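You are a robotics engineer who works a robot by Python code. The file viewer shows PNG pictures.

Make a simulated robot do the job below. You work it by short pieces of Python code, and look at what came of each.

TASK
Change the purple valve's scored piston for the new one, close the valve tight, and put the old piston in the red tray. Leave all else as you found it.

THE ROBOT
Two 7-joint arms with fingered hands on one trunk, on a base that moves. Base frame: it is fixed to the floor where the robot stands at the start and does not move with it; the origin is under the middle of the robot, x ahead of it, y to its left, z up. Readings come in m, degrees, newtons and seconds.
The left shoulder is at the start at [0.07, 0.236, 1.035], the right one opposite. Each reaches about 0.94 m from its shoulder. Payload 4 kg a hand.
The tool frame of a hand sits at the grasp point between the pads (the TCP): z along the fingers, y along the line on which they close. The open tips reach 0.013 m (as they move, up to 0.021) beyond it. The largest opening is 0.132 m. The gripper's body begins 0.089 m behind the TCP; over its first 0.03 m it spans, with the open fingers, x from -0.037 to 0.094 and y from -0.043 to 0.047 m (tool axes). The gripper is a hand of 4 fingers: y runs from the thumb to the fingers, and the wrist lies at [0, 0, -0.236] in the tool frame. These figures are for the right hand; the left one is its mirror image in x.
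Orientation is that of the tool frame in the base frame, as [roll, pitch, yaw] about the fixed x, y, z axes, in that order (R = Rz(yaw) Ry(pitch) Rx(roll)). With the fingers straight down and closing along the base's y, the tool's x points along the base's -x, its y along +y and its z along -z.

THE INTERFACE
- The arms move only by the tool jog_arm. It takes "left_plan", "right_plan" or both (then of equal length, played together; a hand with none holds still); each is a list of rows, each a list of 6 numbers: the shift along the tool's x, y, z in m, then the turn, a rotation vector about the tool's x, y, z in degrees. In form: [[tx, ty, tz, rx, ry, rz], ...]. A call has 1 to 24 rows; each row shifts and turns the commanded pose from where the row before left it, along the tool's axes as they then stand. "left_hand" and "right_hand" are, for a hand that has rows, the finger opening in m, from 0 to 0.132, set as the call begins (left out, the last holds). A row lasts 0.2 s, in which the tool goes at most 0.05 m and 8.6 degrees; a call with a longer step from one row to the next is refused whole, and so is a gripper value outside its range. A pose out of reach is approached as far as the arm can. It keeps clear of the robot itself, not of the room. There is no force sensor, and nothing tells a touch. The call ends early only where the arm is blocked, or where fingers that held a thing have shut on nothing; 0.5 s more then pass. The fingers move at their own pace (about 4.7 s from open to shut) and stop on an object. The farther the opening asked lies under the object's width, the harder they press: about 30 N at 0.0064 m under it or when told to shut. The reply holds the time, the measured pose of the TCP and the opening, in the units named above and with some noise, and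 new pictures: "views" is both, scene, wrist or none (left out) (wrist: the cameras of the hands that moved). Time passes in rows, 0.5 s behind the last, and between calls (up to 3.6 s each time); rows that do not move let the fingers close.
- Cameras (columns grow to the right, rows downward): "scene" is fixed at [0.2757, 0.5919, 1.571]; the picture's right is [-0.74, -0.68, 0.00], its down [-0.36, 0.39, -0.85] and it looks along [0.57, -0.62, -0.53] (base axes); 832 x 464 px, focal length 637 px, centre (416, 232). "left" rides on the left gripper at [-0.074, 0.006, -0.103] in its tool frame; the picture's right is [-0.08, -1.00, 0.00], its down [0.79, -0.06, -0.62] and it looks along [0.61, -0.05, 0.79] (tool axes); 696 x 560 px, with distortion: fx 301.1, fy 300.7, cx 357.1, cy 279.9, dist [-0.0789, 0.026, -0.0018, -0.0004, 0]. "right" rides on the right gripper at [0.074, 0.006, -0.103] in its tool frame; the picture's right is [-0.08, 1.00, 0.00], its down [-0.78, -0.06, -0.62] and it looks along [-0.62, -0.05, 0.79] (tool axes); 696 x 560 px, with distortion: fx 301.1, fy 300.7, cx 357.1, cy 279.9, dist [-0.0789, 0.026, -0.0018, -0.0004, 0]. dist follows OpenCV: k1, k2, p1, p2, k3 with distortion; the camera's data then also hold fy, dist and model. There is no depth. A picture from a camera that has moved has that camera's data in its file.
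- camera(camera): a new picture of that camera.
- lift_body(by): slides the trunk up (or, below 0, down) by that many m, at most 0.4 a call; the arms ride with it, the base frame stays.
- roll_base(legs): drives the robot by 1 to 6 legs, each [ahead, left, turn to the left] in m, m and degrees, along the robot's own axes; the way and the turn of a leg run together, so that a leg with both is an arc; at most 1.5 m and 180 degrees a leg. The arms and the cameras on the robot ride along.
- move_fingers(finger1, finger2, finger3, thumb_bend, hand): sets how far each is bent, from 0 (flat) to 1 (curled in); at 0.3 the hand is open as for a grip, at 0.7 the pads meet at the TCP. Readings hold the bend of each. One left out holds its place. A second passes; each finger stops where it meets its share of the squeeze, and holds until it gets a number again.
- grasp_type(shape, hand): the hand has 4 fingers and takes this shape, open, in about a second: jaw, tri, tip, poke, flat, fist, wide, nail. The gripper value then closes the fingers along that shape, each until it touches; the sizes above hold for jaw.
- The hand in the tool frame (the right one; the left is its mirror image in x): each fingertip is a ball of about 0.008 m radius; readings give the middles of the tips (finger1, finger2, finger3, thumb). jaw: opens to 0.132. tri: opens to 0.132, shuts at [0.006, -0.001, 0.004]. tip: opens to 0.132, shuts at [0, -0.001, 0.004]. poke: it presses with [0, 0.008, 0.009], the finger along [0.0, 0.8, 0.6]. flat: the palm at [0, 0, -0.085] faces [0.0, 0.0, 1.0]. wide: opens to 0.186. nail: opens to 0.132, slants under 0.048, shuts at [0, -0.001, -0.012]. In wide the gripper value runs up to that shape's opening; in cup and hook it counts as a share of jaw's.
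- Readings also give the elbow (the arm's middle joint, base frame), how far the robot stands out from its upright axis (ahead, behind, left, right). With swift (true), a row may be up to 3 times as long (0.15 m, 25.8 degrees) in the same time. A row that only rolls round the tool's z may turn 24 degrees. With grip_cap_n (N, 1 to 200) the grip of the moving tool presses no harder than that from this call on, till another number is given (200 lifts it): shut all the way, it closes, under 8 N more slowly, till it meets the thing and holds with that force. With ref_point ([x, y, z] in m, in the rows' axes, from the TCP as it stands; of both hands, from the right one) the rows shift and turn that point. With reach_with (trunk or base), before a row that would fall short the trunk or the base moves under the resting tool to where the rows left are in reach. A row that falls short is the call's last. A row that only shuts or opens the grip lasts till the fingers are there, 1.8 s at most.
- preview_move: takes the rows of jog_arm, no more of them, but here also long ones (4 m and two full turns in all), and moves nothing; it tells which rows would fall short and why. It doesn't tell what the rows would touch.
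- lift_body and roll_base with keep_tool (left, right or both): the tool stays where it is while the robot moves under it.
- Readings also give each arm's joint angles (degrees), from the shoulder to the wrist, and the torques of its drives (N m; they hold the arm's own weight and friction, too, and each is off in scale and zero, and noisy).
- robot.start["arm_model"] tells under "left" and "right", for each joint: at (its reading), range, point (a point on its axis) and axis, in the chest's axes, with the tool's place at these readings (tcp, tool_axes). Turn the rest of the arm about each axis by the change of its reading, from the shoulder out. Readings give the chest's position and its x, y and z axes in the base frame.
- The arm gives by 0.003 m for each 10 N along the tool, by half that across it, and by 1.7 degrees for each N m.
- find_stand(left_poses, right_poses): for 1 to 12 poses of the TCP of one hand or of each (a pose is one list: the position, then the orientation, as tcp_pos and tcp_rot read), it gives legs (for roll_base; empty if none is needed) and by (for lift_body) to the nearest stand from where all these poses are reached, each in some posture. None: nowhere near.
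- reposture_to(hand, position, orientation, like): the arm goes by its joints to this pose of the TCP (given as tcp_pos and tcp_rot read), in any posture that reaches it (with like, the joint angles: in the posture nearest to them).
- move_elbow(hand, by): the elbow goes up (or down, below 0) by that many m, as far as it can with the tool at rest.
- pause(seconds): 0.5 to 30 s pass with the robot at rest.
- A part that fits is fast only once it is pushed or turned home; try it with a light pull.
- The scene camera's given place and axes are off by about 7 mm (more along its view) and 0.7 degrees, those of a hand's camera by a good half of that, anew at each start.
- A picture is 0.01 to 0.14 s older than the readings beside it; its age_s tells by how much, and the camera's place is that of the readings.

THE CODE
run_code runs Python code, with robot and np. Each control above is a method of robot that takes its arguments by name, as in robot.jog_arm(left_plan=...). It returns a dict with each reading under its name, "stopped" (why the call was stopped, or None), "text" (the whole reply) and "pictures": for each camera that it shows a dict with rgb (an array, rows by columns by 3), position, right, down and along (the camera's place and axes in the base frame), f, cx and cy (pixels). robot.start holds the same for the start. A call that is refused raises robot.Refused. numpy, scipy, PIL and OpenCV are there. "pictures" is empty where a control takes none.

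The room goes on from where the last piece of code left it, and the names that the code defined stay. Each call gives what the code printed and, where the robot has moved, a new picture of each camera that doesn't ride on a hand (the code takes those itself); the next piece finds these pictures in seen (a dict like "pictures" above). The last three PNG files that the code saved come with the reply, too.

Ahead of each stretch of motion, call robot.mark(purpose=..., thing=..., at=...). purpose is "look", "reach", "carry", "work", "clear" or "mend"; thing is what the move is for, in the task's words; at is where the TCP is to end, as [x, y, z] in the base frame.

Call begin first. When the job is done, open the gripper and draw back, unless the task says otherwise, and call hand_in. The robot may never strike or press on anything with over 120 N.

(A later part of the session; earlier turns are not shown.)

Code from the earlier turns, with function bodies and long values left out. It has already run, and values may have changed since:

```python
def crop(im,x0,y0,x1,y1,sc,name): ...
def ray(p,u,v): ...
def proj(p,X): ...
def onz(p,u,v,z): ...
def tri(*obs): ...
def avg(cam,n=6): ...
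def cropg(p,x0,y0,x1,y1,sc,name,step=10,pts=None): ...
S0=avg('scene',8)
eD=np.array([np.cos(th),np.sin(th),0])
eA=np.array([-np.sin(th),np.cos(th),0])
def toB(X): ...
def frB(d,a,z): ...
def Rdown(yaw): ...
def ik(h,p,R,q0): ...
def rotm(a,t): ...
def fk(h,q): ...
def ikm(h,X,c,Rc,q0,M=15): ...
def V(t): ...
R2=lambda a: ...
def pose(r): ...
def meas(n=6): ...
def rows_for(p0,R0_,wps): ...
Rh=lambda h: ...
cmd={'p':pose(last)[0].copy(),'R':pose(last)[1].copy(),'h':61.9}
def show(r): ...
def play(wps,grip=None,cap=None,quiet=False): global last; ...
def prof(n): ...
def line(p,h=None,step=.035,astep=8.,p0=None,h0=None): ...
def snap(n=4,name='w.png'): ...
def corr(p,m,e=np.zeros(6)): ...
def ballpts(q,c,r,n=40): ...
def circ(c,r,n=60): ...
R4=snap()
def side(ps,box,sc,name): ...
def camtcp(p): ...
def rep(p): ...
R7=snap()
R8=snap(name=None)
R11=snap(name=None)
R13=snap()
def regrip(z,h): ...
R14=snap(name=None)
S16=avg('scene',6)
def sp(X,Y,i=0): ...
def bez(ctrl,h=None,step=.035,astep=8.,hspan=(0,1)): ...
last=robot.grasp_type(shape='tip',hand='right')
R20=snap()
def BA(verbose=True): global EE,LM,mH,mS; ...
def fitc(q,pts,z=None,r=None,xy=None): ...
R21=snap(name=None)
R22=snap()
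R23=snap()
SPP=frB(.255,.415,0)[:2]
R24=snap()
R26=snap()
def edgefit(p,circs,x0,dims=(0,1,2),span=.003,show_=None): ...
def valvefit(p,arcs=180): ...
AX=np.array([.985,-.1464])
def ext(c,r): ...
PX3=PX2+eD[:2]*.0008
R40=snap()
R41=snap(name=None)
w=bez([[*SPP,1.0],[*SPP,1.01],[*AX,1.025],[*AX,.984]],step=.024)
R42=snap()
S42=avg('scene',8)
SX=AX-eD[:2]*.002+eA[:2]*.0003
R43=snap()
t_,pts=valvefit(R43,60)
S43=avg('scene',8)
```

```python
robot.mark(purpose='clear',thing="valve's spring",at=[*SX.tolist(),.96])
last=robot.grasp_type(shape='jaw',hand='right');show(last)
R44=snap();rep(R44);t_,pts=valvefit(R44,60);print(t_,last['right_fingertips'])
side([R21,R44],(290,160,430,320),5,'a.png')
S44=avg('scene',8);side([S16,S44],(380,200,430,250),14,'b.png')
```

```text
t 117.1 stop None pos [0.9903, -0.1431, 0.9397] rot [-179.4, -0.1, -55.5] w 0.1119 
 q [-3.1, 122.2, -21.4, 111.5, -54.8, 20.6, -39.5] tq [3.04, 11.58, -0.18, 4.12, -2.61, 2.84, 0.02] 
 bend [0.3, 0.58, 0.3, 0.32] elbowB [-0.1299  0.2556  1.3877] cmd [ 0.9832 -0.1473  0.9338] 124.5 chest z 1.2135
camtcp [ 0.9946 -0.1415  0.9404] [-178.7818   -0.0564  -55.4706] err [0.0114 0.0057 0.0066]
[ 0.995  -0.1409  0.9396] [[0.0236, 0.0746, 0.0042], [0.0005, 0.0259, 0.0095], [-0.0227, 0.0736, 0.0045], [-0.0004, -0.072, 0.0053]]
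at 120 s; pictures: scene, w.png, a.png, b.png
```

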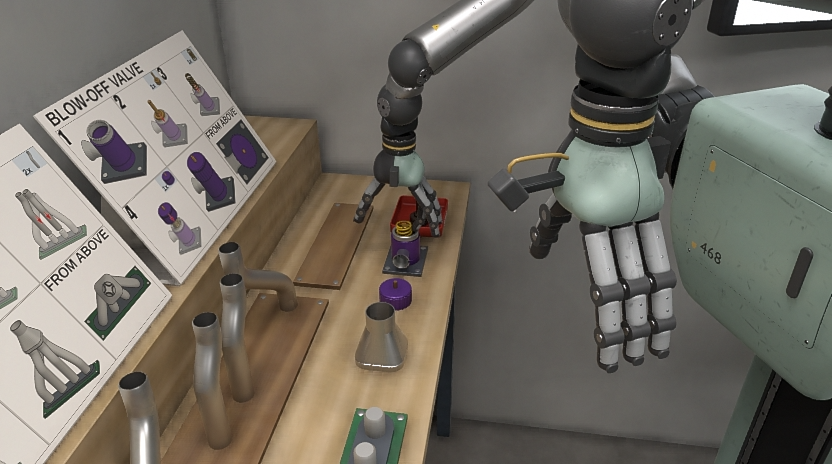

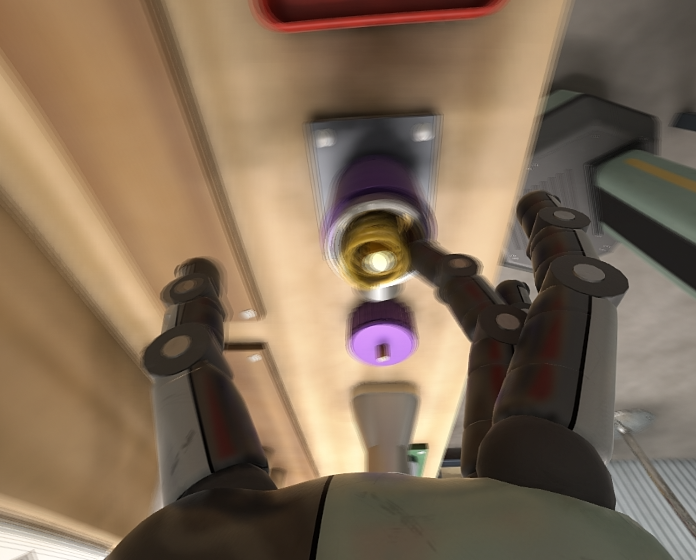

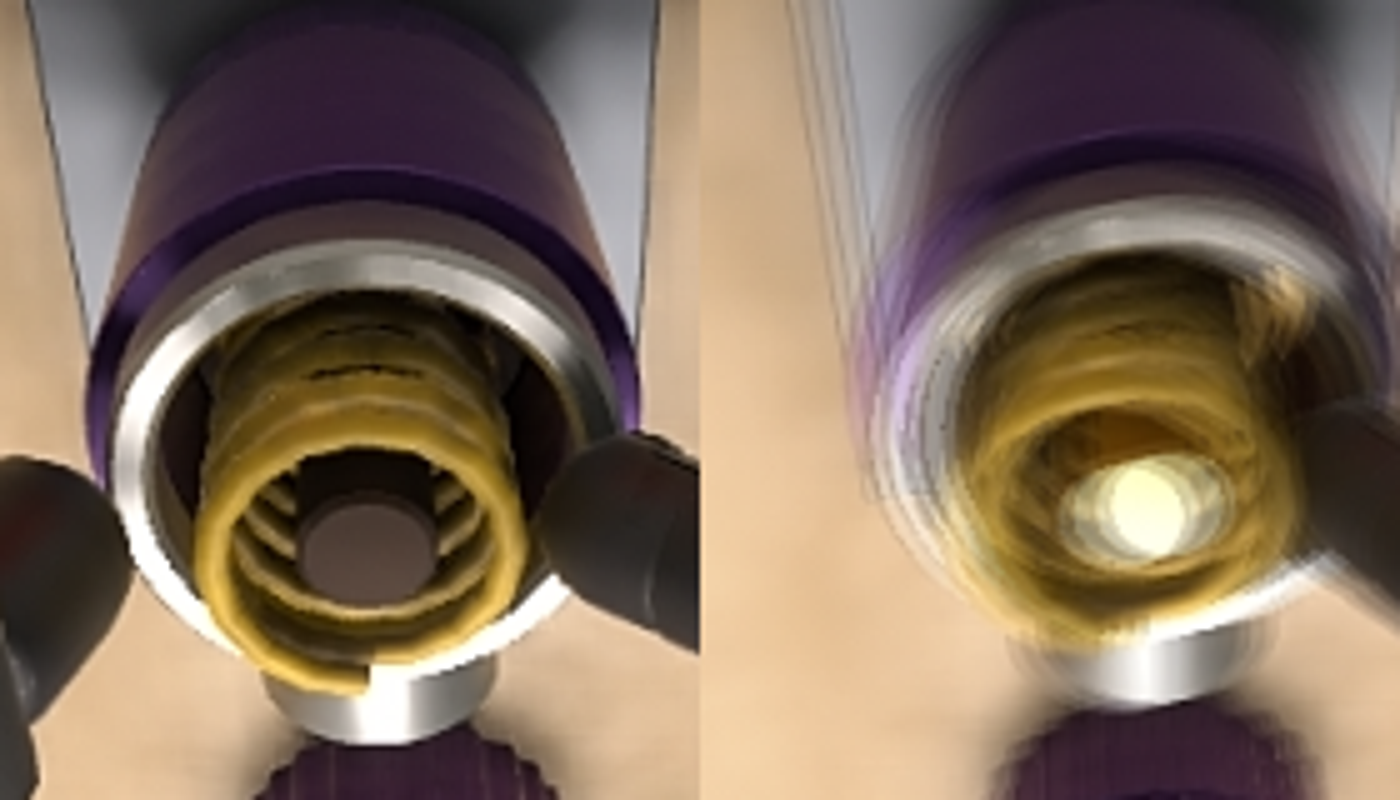

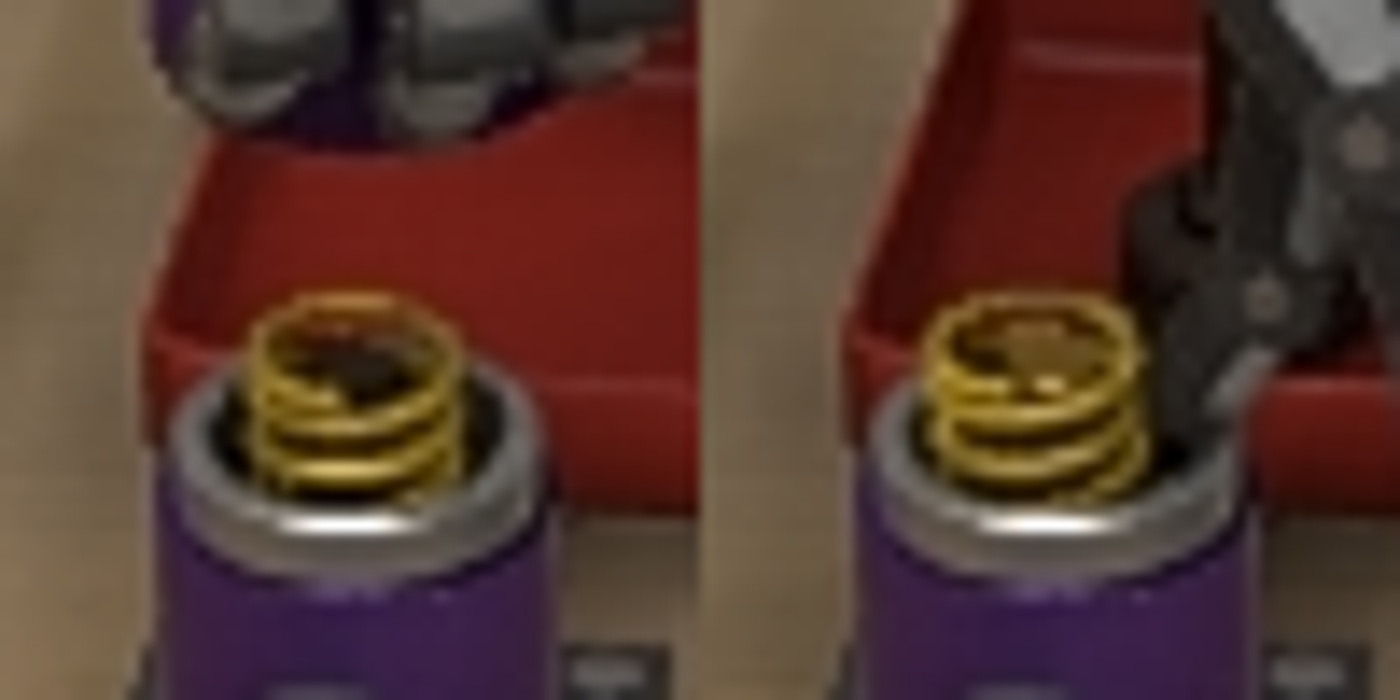

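```python
play(line([*SX,.966],step=.009))
R45=snap();rep(R45);t_,pts=valvefit(R45,60);print(t_,last['right_fingertips'],last['robot x, y, heading'])
side([R20,R45],(290,150,430,290),5,'a.png')
S45=avg('scene',8);side([S16,S45],(380,200,430,250),14,'b.png')
```

```text
t 123.8 stop None pos [0.9824, -0.148, 0.9655] rot [-180.0, 0.1, -55.6] w 0.132 
 q [0.1, 124.7, -21.8, 112.8, -56.7, 23.9, -39.4] tq [8.87, 17.69, 6.66, -4.21, -0.24, 0.2, 0.01] 
 bend [0.3, 0.3, 0.3, 0.26] elbowB [-0.1509  0.2541  1.4013] cmd [ 0.9832 -0.1473  0.966 ] 124.5 chest z 1.2139
camtcp [ 0.9842 -0.1491  0.9654] [-179.9049   -0.073   -55.5962] err [ 0.001  -0.0018 -0.0006]
[ 0.9837 -0.1479  0.9645] [[0.0236, 0.0746, 0.0042], [-0.0001, 0.0745, 0.0049], [-0.0227, 0.0736, 0.0045], [-0.0009, -0.0758, 0.0039]] [0.3257, -0.2119, 61.9]
at 124 s; pictures: scene, w.png, a.png, b.png
```

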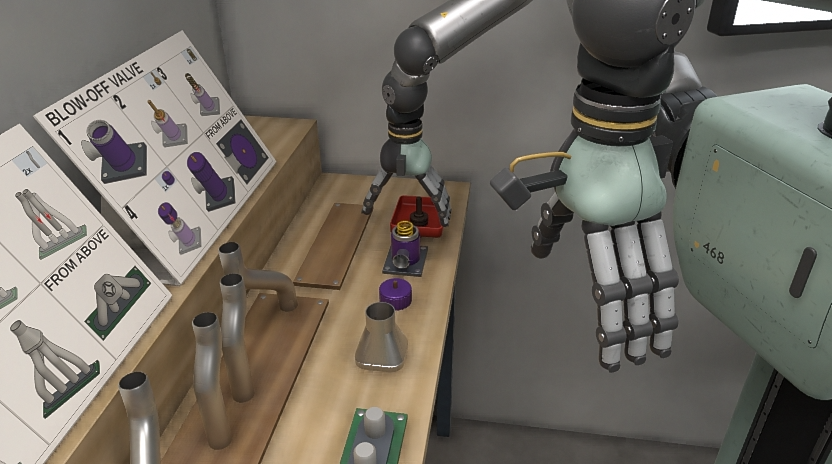

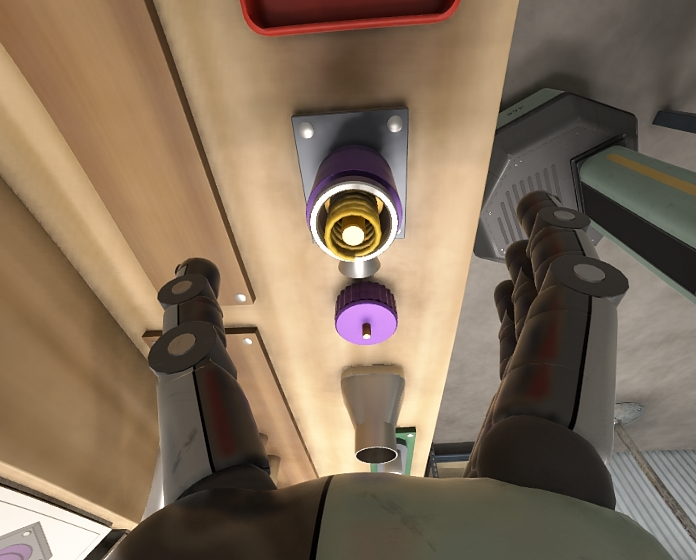

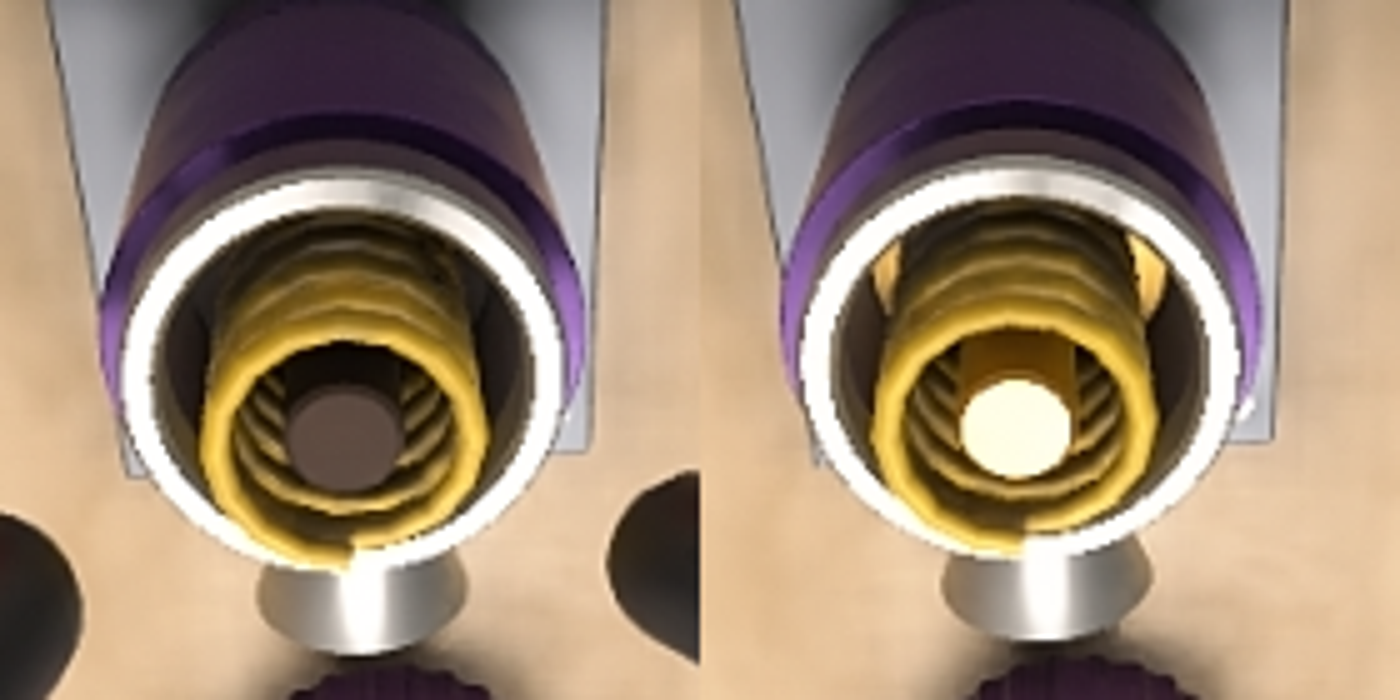

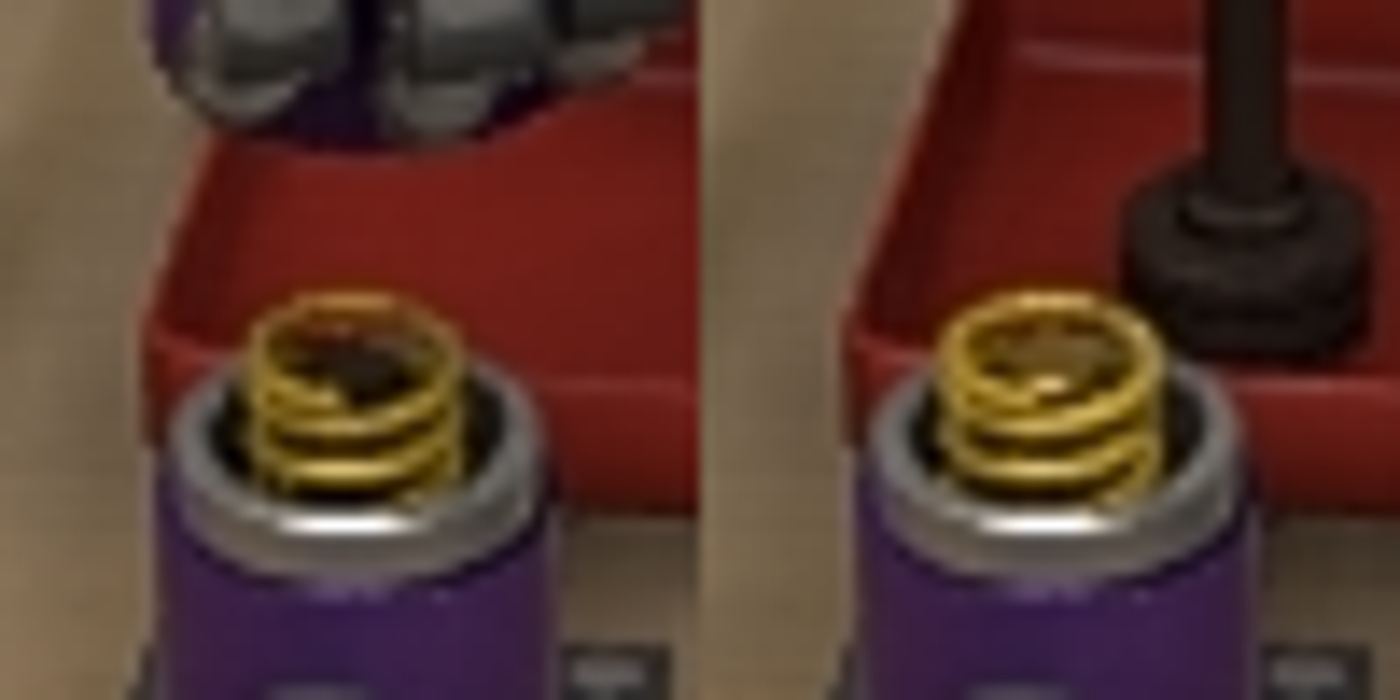

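```python
CP=np.array([.9136,-.0438])
robot.mark(purpose='reach',thing="purple valve's cap",at=[*CP.tolist(),.867])
w=bez([[*CP,.975],[*CP,.96],[*CP,.94],[*CP,.8672]],155,step=.022,hspan=(0,.65))
print([ (round(float(np.linalg.norm(p[:2]-CP)),3),round(float(p[2]),3),round(float(h))) for p,h in w])
play(w,grip=.076,cap=200)
R46=snap();rep(R46)
side([R7,R46],(270,140,450,350),4,'a.png')
```

```text
[(0.118, 0.966, 126), (0.104, 0.967, 129), (0.083, 0.968, 134), (0.062, 0.968, 139), (0.042, 0.967, 143), (0.021, 0.963, 148), (0.006, 0.95, 153), (0.001, 0.93, 155), (0.0, 0.909, 155), (0.0, 0.888, 155), (0.0, 0.874, 155), (0.0, 0.867, 155)]
t 126.6 stop None pos [0.9127, -0.0453, 0.866] rot [-179.8, 0.1, -25.1] w 0.0758 
 q [-34.9, 127.2, 3.1, 115.8, -44.1, 12.1, -49.0] tq [14.72, 11.74, 5.7, -2.48, -0.18, 0.09, -0.01] 
 bend [0.47, 0.47, 0.47, 0.47] elbowB [-0.0497  0.3246  1.3664] cmd [ 0.9136 -0.0438  0.8672] 155.0 chest z 1.214
camtcp [ 0.9136 -0.045   0.8653] [-179.7653    0.1086  -25.0502] err [-0.     -0.0012 -0.0019]
at 127 s; pictures: scene, w.png, a.png
```

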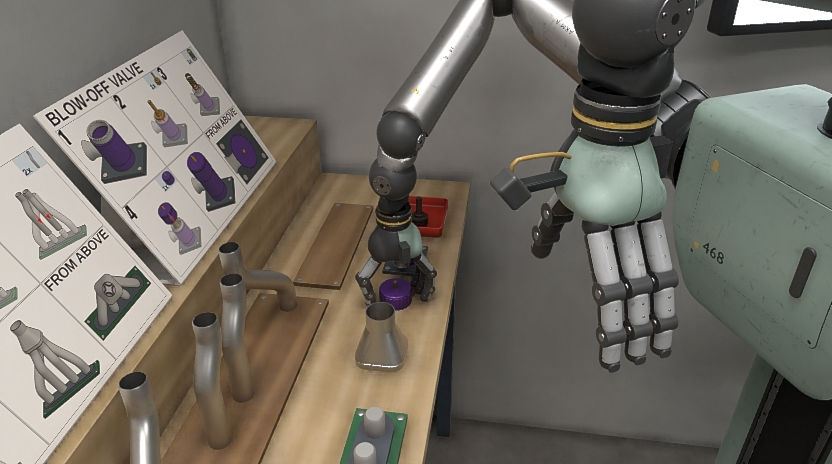

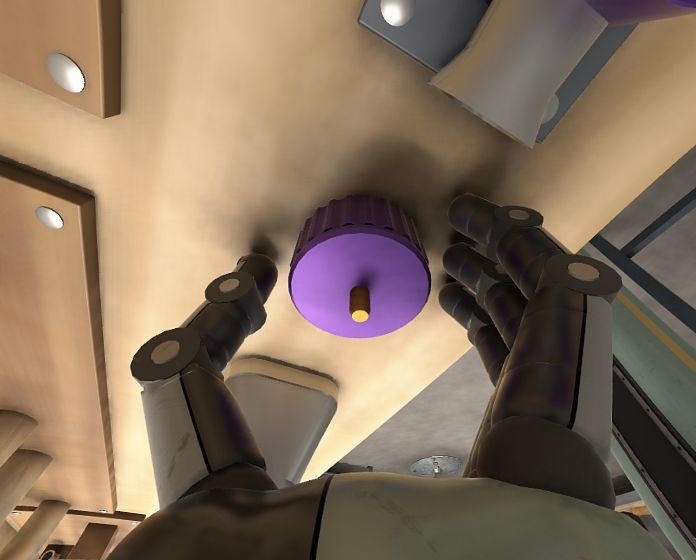

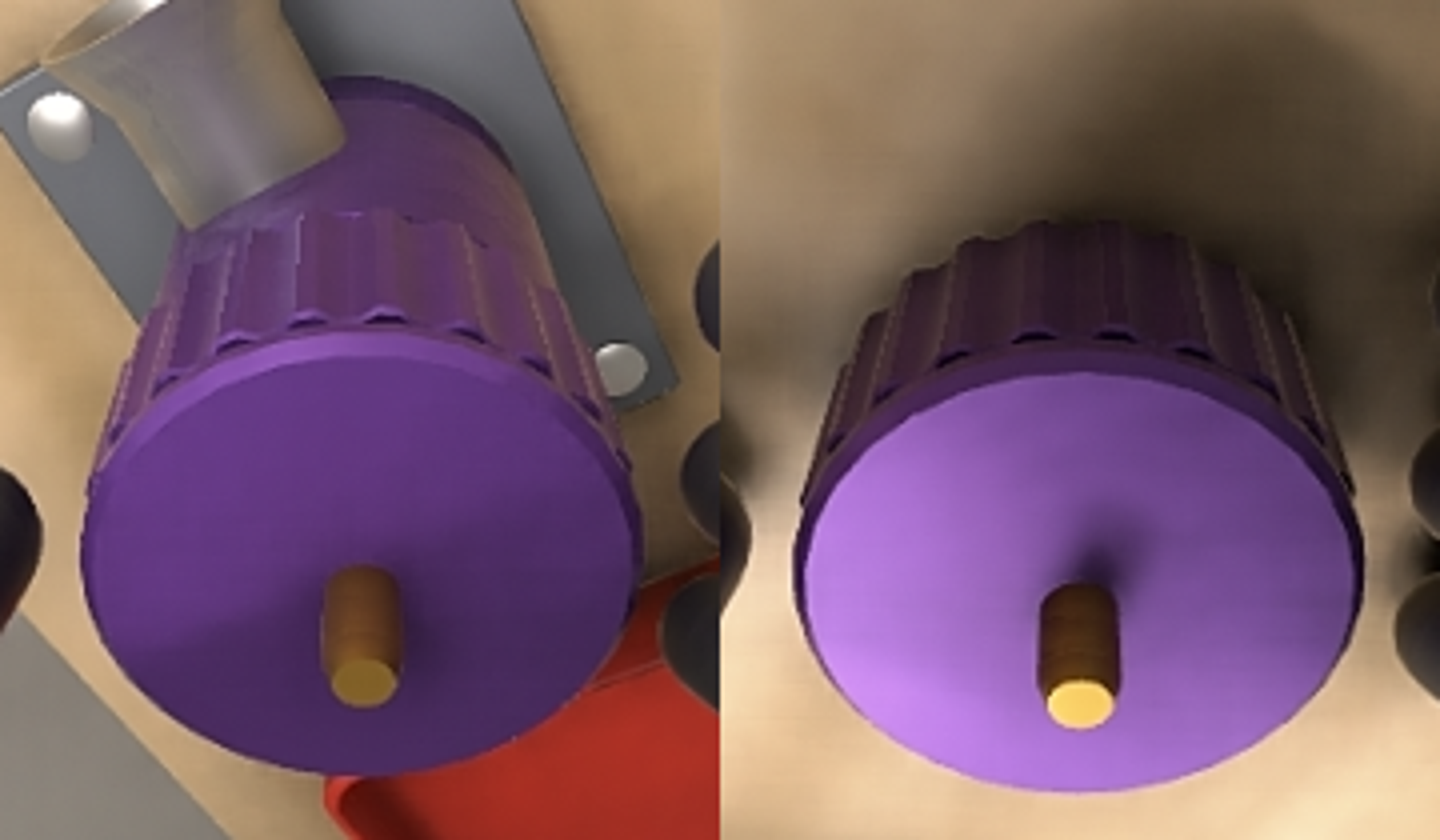

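```python
play([(cmd['p'],cmd['h'])],grip=0.0)
R47=snap(name=None);print(last['right_fingertips'])
assert .04<last['right_width']<.058
AX=np.array([.9851,-.146])
robot.mark(purpose='carry',thing="purple valve's cap",at=[*AX.tolist(),.934])
w=bez([[*CP,.98],[*CP,.995],[*AX,1.01],[*AX,.958]],165,step=.025)
print([ (round(float(np.linalg.norm(p[:2]-AX)),3),round(float(p[2]),3),round(float(h))) for p,h in w])
play(w)
R48=snap();rep(R48);t_,pts=valvefit(R48,40);print(t_,last['right_fingertips'])
side([R4,R47,R48],(280,130,440,350),3,'a.png')
S48=avg('scene',8);cropg(S48,375,190,435,250,15,'b.png')
```

```text
t 129.0 stop None pos [0.9128, -0.0452, 0.8661] rot [-179.8, 0.1, -25.1] w 0.0454 
 q [-34.9, 127.2, 3.1, 115.8, -44.1, 12.1, -49.0] tq [14.98, 11.68, 5.98, -2.48, -0.22, 0.06, 0.03] 
 bend [0.6, 0.55, 0.6, 0.54] elbowB [-0.0497  0.3246  1.3664] cmd [ 0.9136 -0.0438  0.8672] 155.0 chest z 1.2139
[[0.0233, 0.0259, 0.0052], [-0.0003, 0.0325, 0.0052], [-0.0231, 0.0239, 0.0046], [-0.0008, -0.0353, 0.0026]]
[(0.125, 0.875, 155), (0.125, 0.891, 156), (0.124, 0.914, 157), (0.121, 0.937, 158), (0.114, 0.96, 159), (0.099, 0.977, 160), (0.078, 0.987, 161), (0.054, 0.991, 162), (0.031, 0.988, 163), (0.01, 0.978, 164), (0.001, 0.966, 165), (0.0, 0.958, 165)]
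t 131.8 stop None pos [0.9849, -0.1459, 0.9561] rot [179.9, 0.2, -15.4] w 0.0451 
 q [-3.4, 126.6, -22.6, 112.2, -52.1, 24.6, -78.6] tq [10.3, 17.86, 6.81, -3.9, -0.13, 0.02, 0.1] 
 bend [0.6, 0.55, 0.6, 0.54] elbowB [-0.1398  0.2706  1.4078] cmd [ 0.9851 -0.146   0.958 ] 165.0 chest z 1.214
camtcp [ 0.9869 -0.1464  0.9554] [179.8824   0.2736 -15.3724] err [ 0.0018 -0.0004 -0.0026]
[ 0.9879 -0.1464  0.9564] [[0.0233, 0.0259, 0.0052], [-0.0003, 0.0325, 0.0052], [-0.0231, 0.0239, 0.0046], [-0.0008, -0.0353, 0.0026]]
at 132 s; pictures: scene, w.png, a.png, b.png
```

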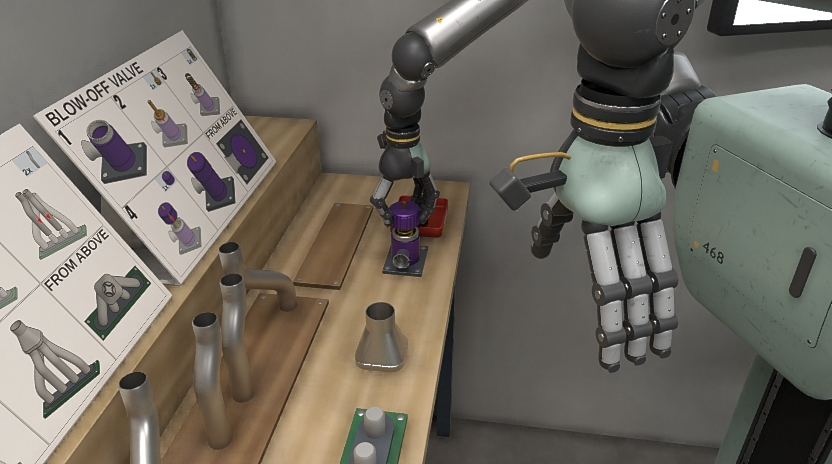

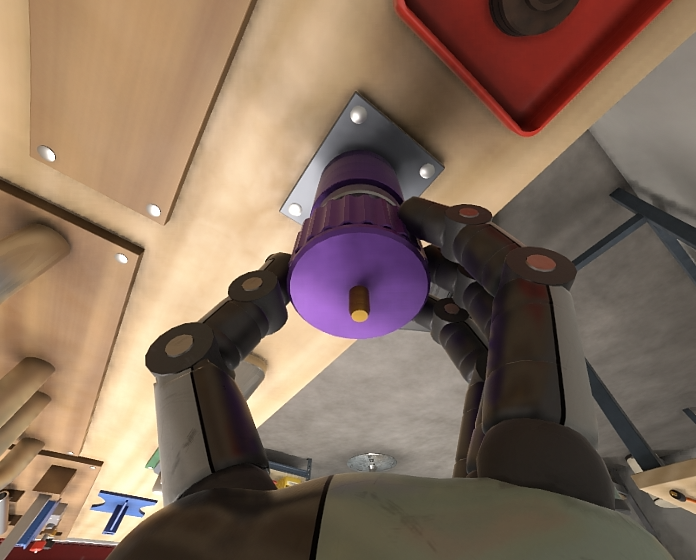

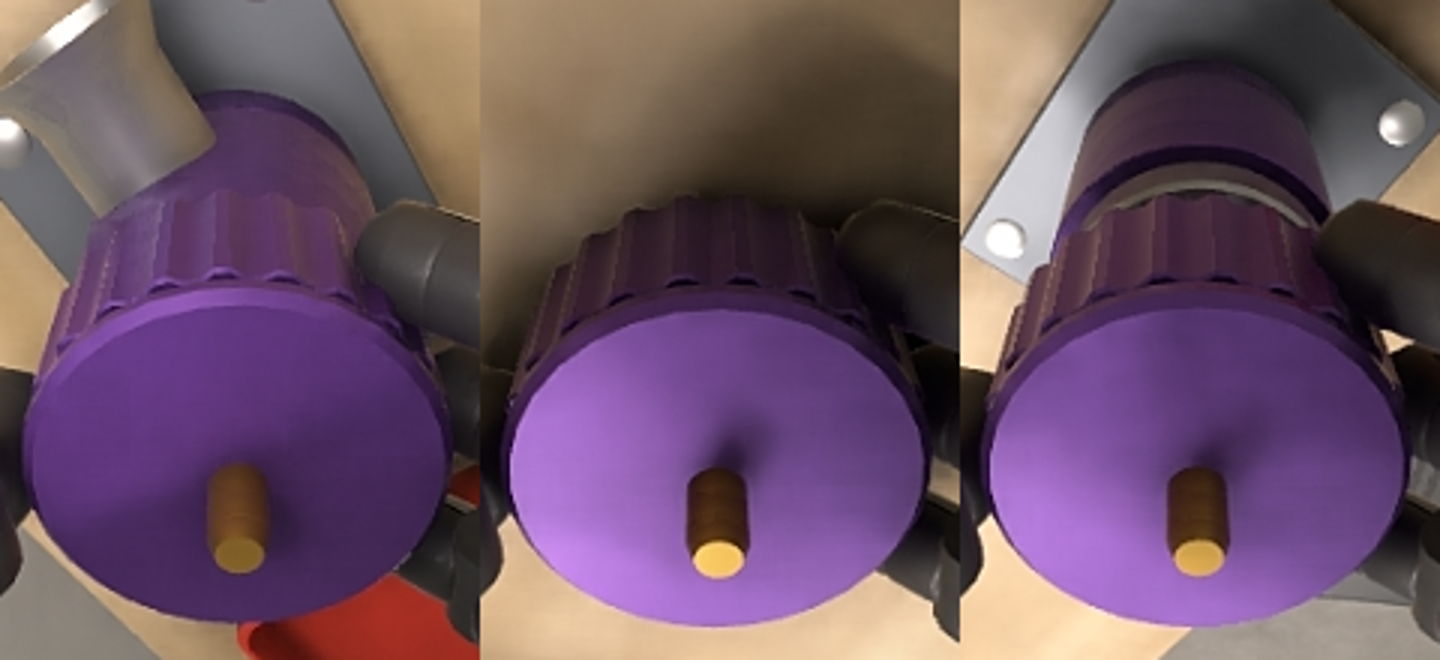

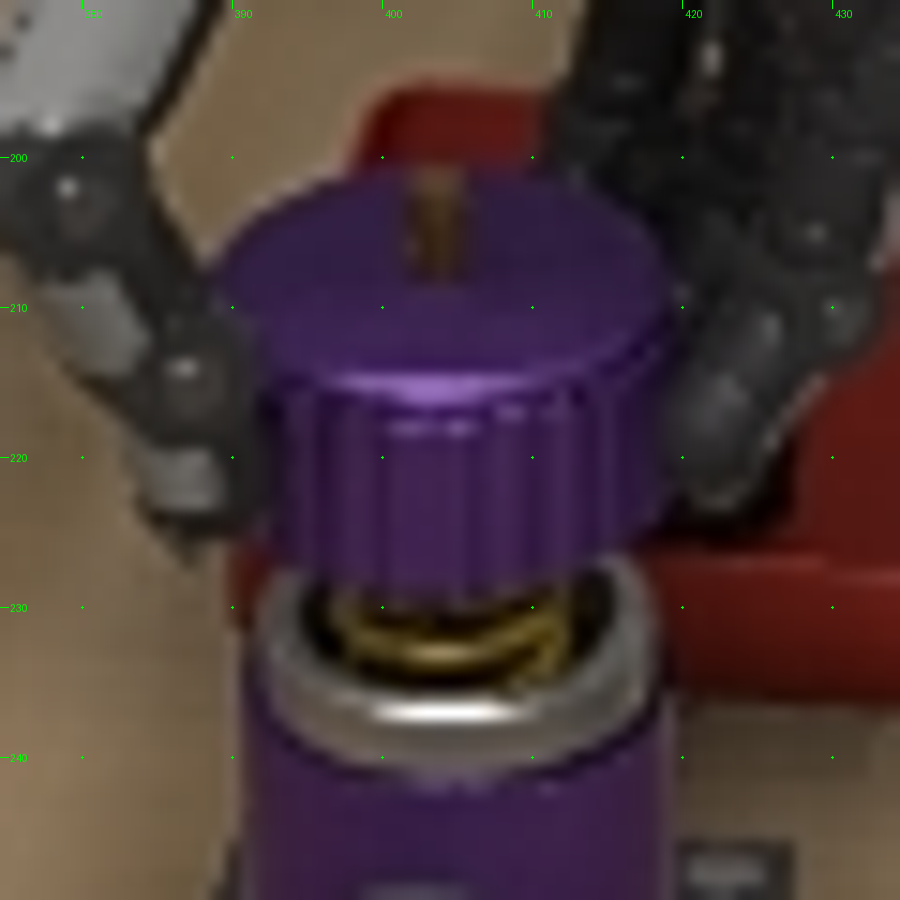

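```python
AX=np.array([.9836,-.1461])
play([(np.array([*AX,z]),165) for z in (.955,.950,.945,.941,.938,.935,.933,.931)])
R49=snap();rep(R49);t_,pts=valvefit(R49,40);print(t_,last['right_fingertips'])
side([R13,R48,R49],(280,130,440,350),3,'a.png')
S49=avg('scene',8);side([S0,S49],(380,200,430,255),14,'b.png')
```

```text
t 133.6 stop None pos [0.9845, -0.1473, 0.932] rot [179.8, 0.1, -15.4] w 0.0451 
 q [-5.6, 124.3, -22.6, 112.3, -50.9, 21.4, -78.2] tq [9.14, 17.31, 6.04, -3.2, -0.2, 0.08, 0.06] 
 bend [0.6, 0.55, 0.61, 0.54] elbowB [-0.1295  0.2663  1.3974] cmd [ 0.9836 -0.1461  0.931 ] 165 chest z 1.214
camtcp [ 0.9853 -0.1472  0.9314] [179.8439   0.1291 -15.3539] err [ 0.0017 -0.0011  0.0004]
[ 0.9851 -0.1469  0.9275] [[0.0233, 0.0259, 0.0052], [-0.0003, 0.0325, 0.0052], [-0.0231, 0.0239, 0.0046], [-0.0008, -0.0353, 0.0026]]
at 134 s; pictures: scene, w.png, a.png, b.png
```

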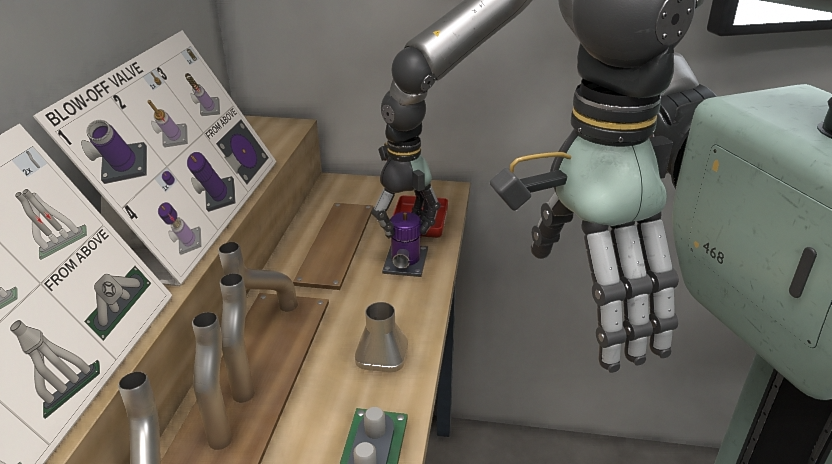

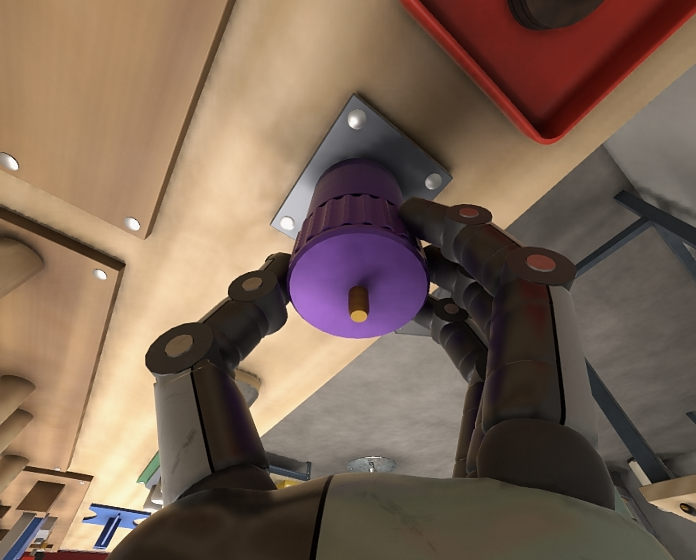

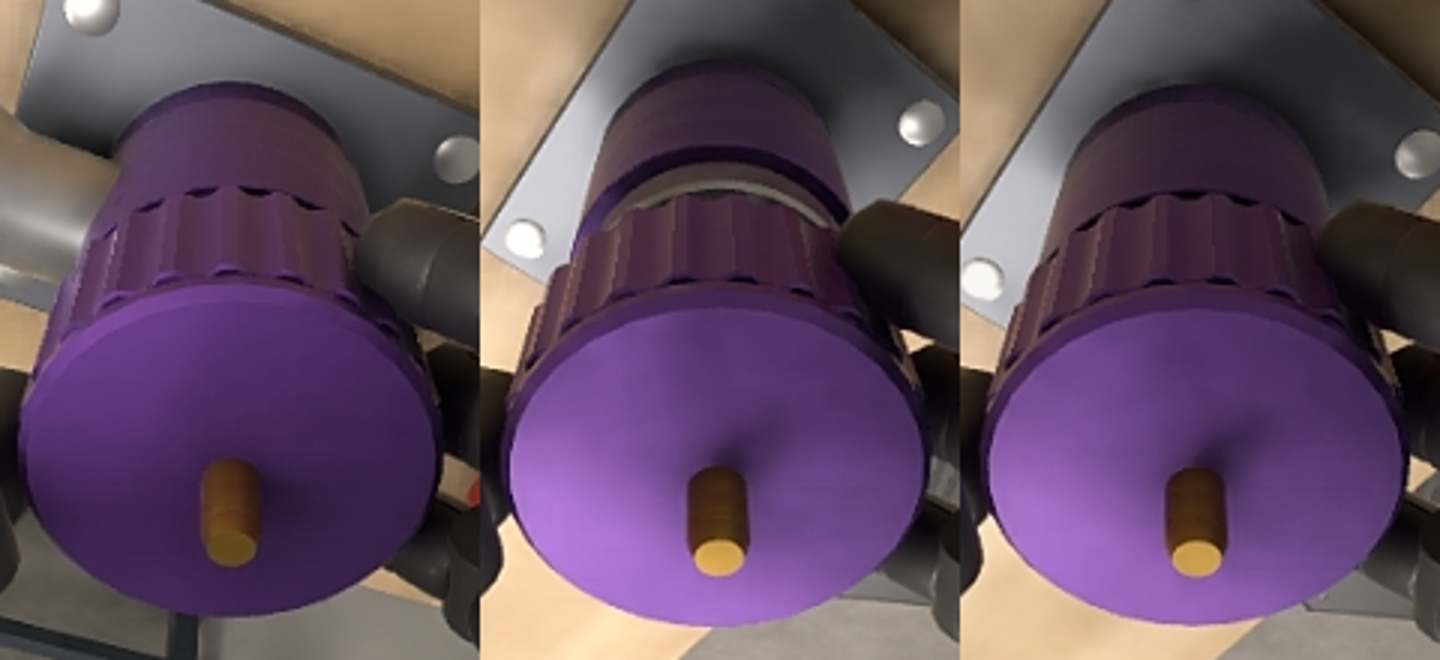

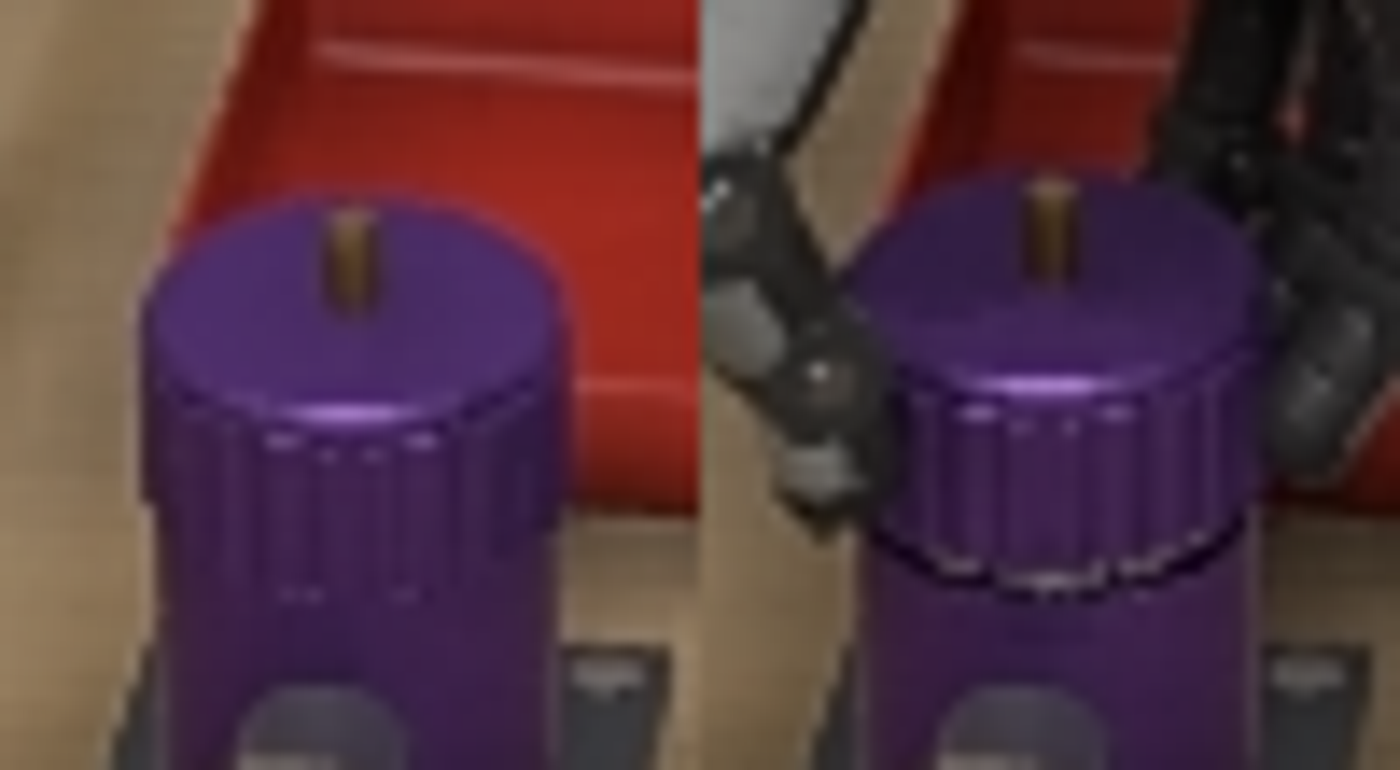

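```python
AX=np.array([.9851,-.1466])
robot.mark(purpose='work',thing="purple valve's cap (screw tight)",at=[*AX.tolist(),.927])
w=line([*AX,.928],-83,astep=20)
w=[(p-np.array([0,0,.0012*(1-(i+1)/len(w))]),h) for i,(p,h) in enumerate(w)]
play(w)
R50=snap();rep(R50);print(last['right_fingertips'])
side([R4,R11,R14,R50],(280,130,440,350),2.5,'a.png')
S50=avg('scene',8);side([S0,S49,S50],(380,200,430,255),10,'b.png')
```

```text
t 137.0 stop None pos [0.987, -0.1484, 0.9312] rot [179.8, 0.2, 96.8] w 0.0448 
 q [3.8, 110.4, -18.1, 109.8, -69.9, 14.3, 163.4] tq [7.44, 14.7, 5.85, -1.11, 0.73, 0.43, 0.08] 
 bend [0.6, 0.55, 0.61, 0.54] elbowB [-0.1325  0.2213  1.3315] cmd [ 0.9851 -0.1466  0.928 ] -83.0 chest z 1.2153
camtcp [ 0.9869 -0.1472  0.9291] [179.8921   0.0524  96.8955] err [ 0.0018 -0.0006  0.0011]
[[0.0231, 0.0246, 0.0048], [-0.0003, 0.0325, 0.0052], [-0.0231, 0.0239, 0.0046], [-0.0008, -0.0353, 0.0026]]
at 137 s; pictures: scene, w.png, a.png, b.png
```

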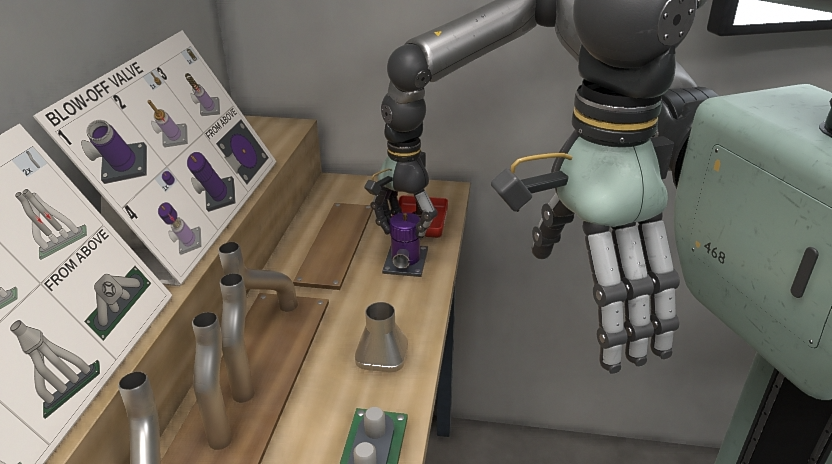

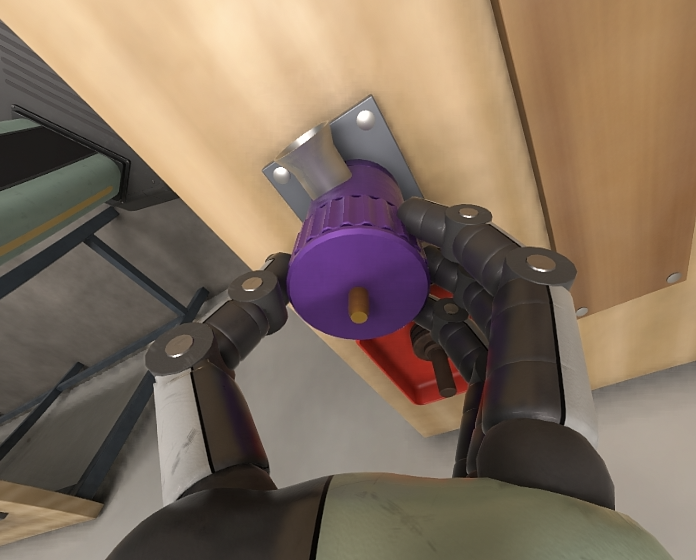

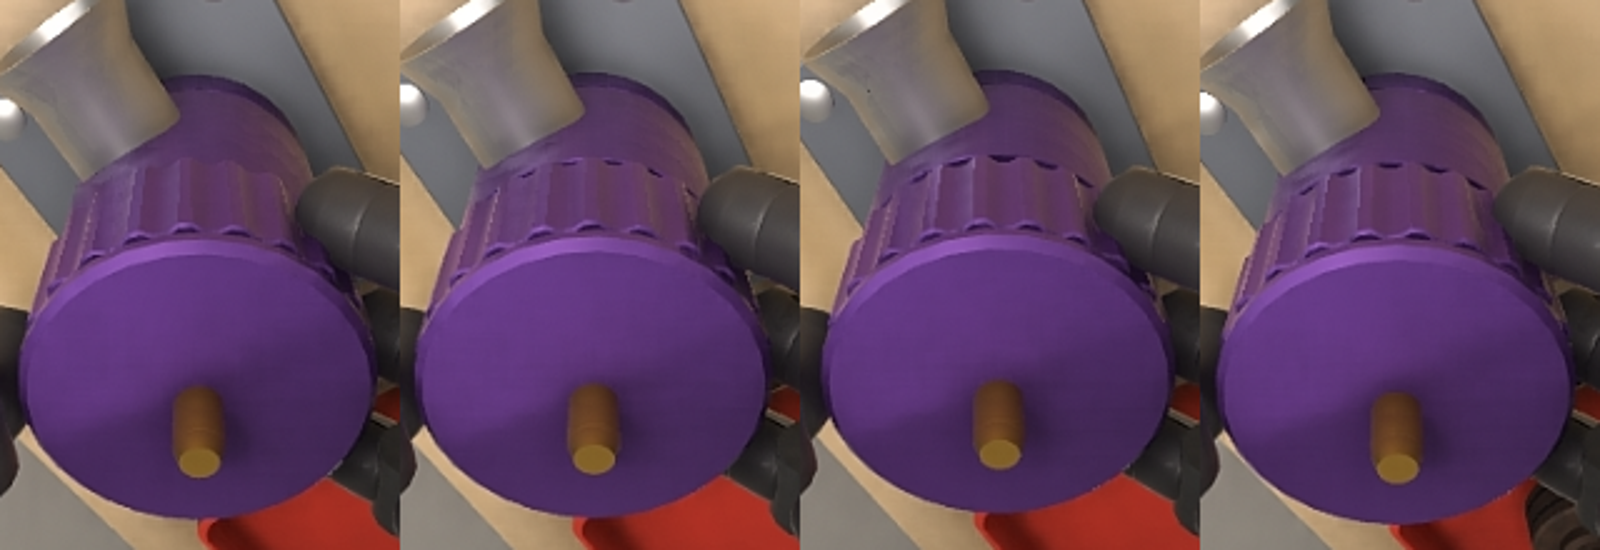

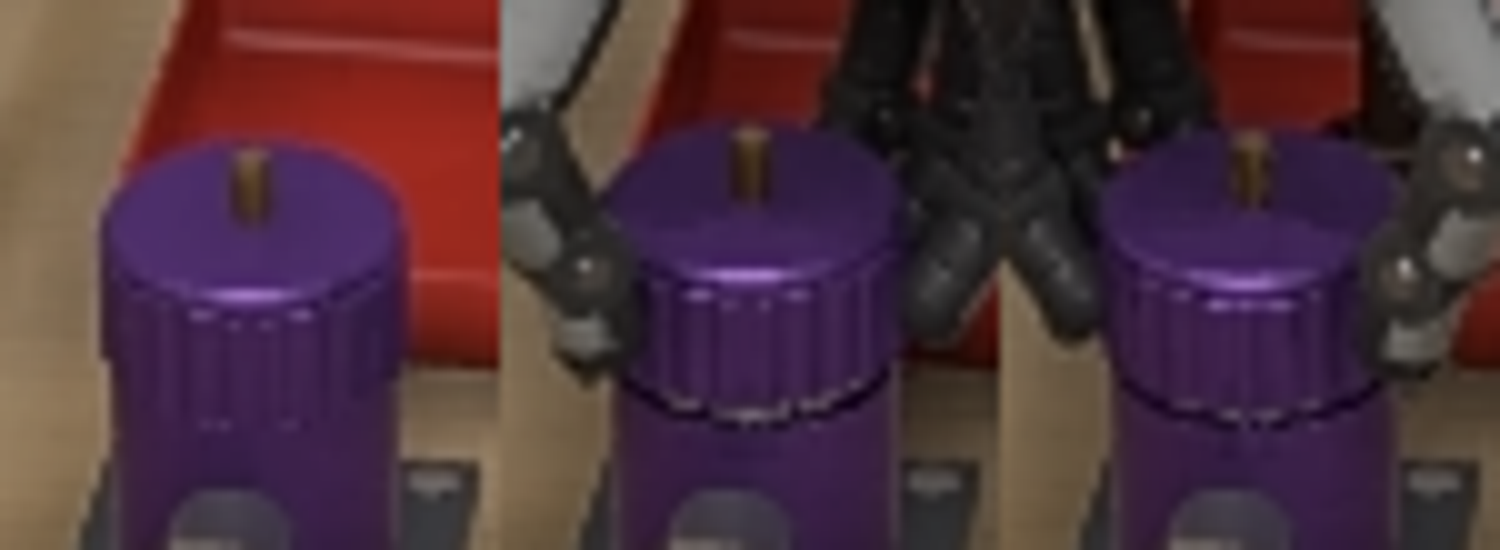

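```python
regrip(.9315,248)
R51=snap(name=None);rep(R51)
play(line([*AX,.9285],-83,astep=20))
R52=snap();rep(R52);print(last['right_fingertips'])
side([R4,R8,R51,R52],(280,130,440,350),2.5,'a.png')
S52=avg('scene',8);side([S0,S50,S52],(380,200,430,255),10,'b.png')
```

```text
t 144.6 stop None pos [0.9869, -0.1471, 0.9284] rot [179.9, 0.1, 68.1] w 0.046 
 q [-14.2, 136.3, -28.7, 113.6, -31.4, 25.1, -154.9] tq [11.58, 16.8, 4.21, -4.66, -0.21, -0.03, 0.01] 
 bend [0.6, 0.55, 0.6, 0.54] elbowB [-0.1166  0.3193  1.4401] cmd [ 0.9851 -0.1466  0.9315] 248.0 chest z 1.2144
camtcp [ 0.9856 -0.1458  0.9291] [179.9858   0.1189  68.1811] err [ 0.0005  0.0008 -0.0024]
t 148.9 stop None pos [0.9862, -0.1472, 0.9274] rot [179.9, -0.2, 96.9] w 0.0456 
 q [5.3, 108.7, -18.1, 109.5, -71.8, 13.3, 162.8] tq [7.25, 17.78, 6.27, -1.82, -0.85, 0.3, 0.05] 
 bend [0.6, 0.55, 0.6, 0.54] elbowB [-0.1377  0.2197  1.3191] cmd [ 0.9851 -0.1466  0.9285] -83.0 chest z 1.2146
camtcp [ 0.9864 -0.1471  0.9267] [-179.9879   -0.0023   96.8736] err [ 0.0013 -0.0005 -0.0018]
[[0.0231, 0.0235, 0.0047], [0.0002, 0.0327, 0.005], [-0.0233, 0.0248, 0.0044], [0.0004, -0.0346, 0.0027]]
at 149 s; pictures: scene, w.png, a.png, b.png
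```

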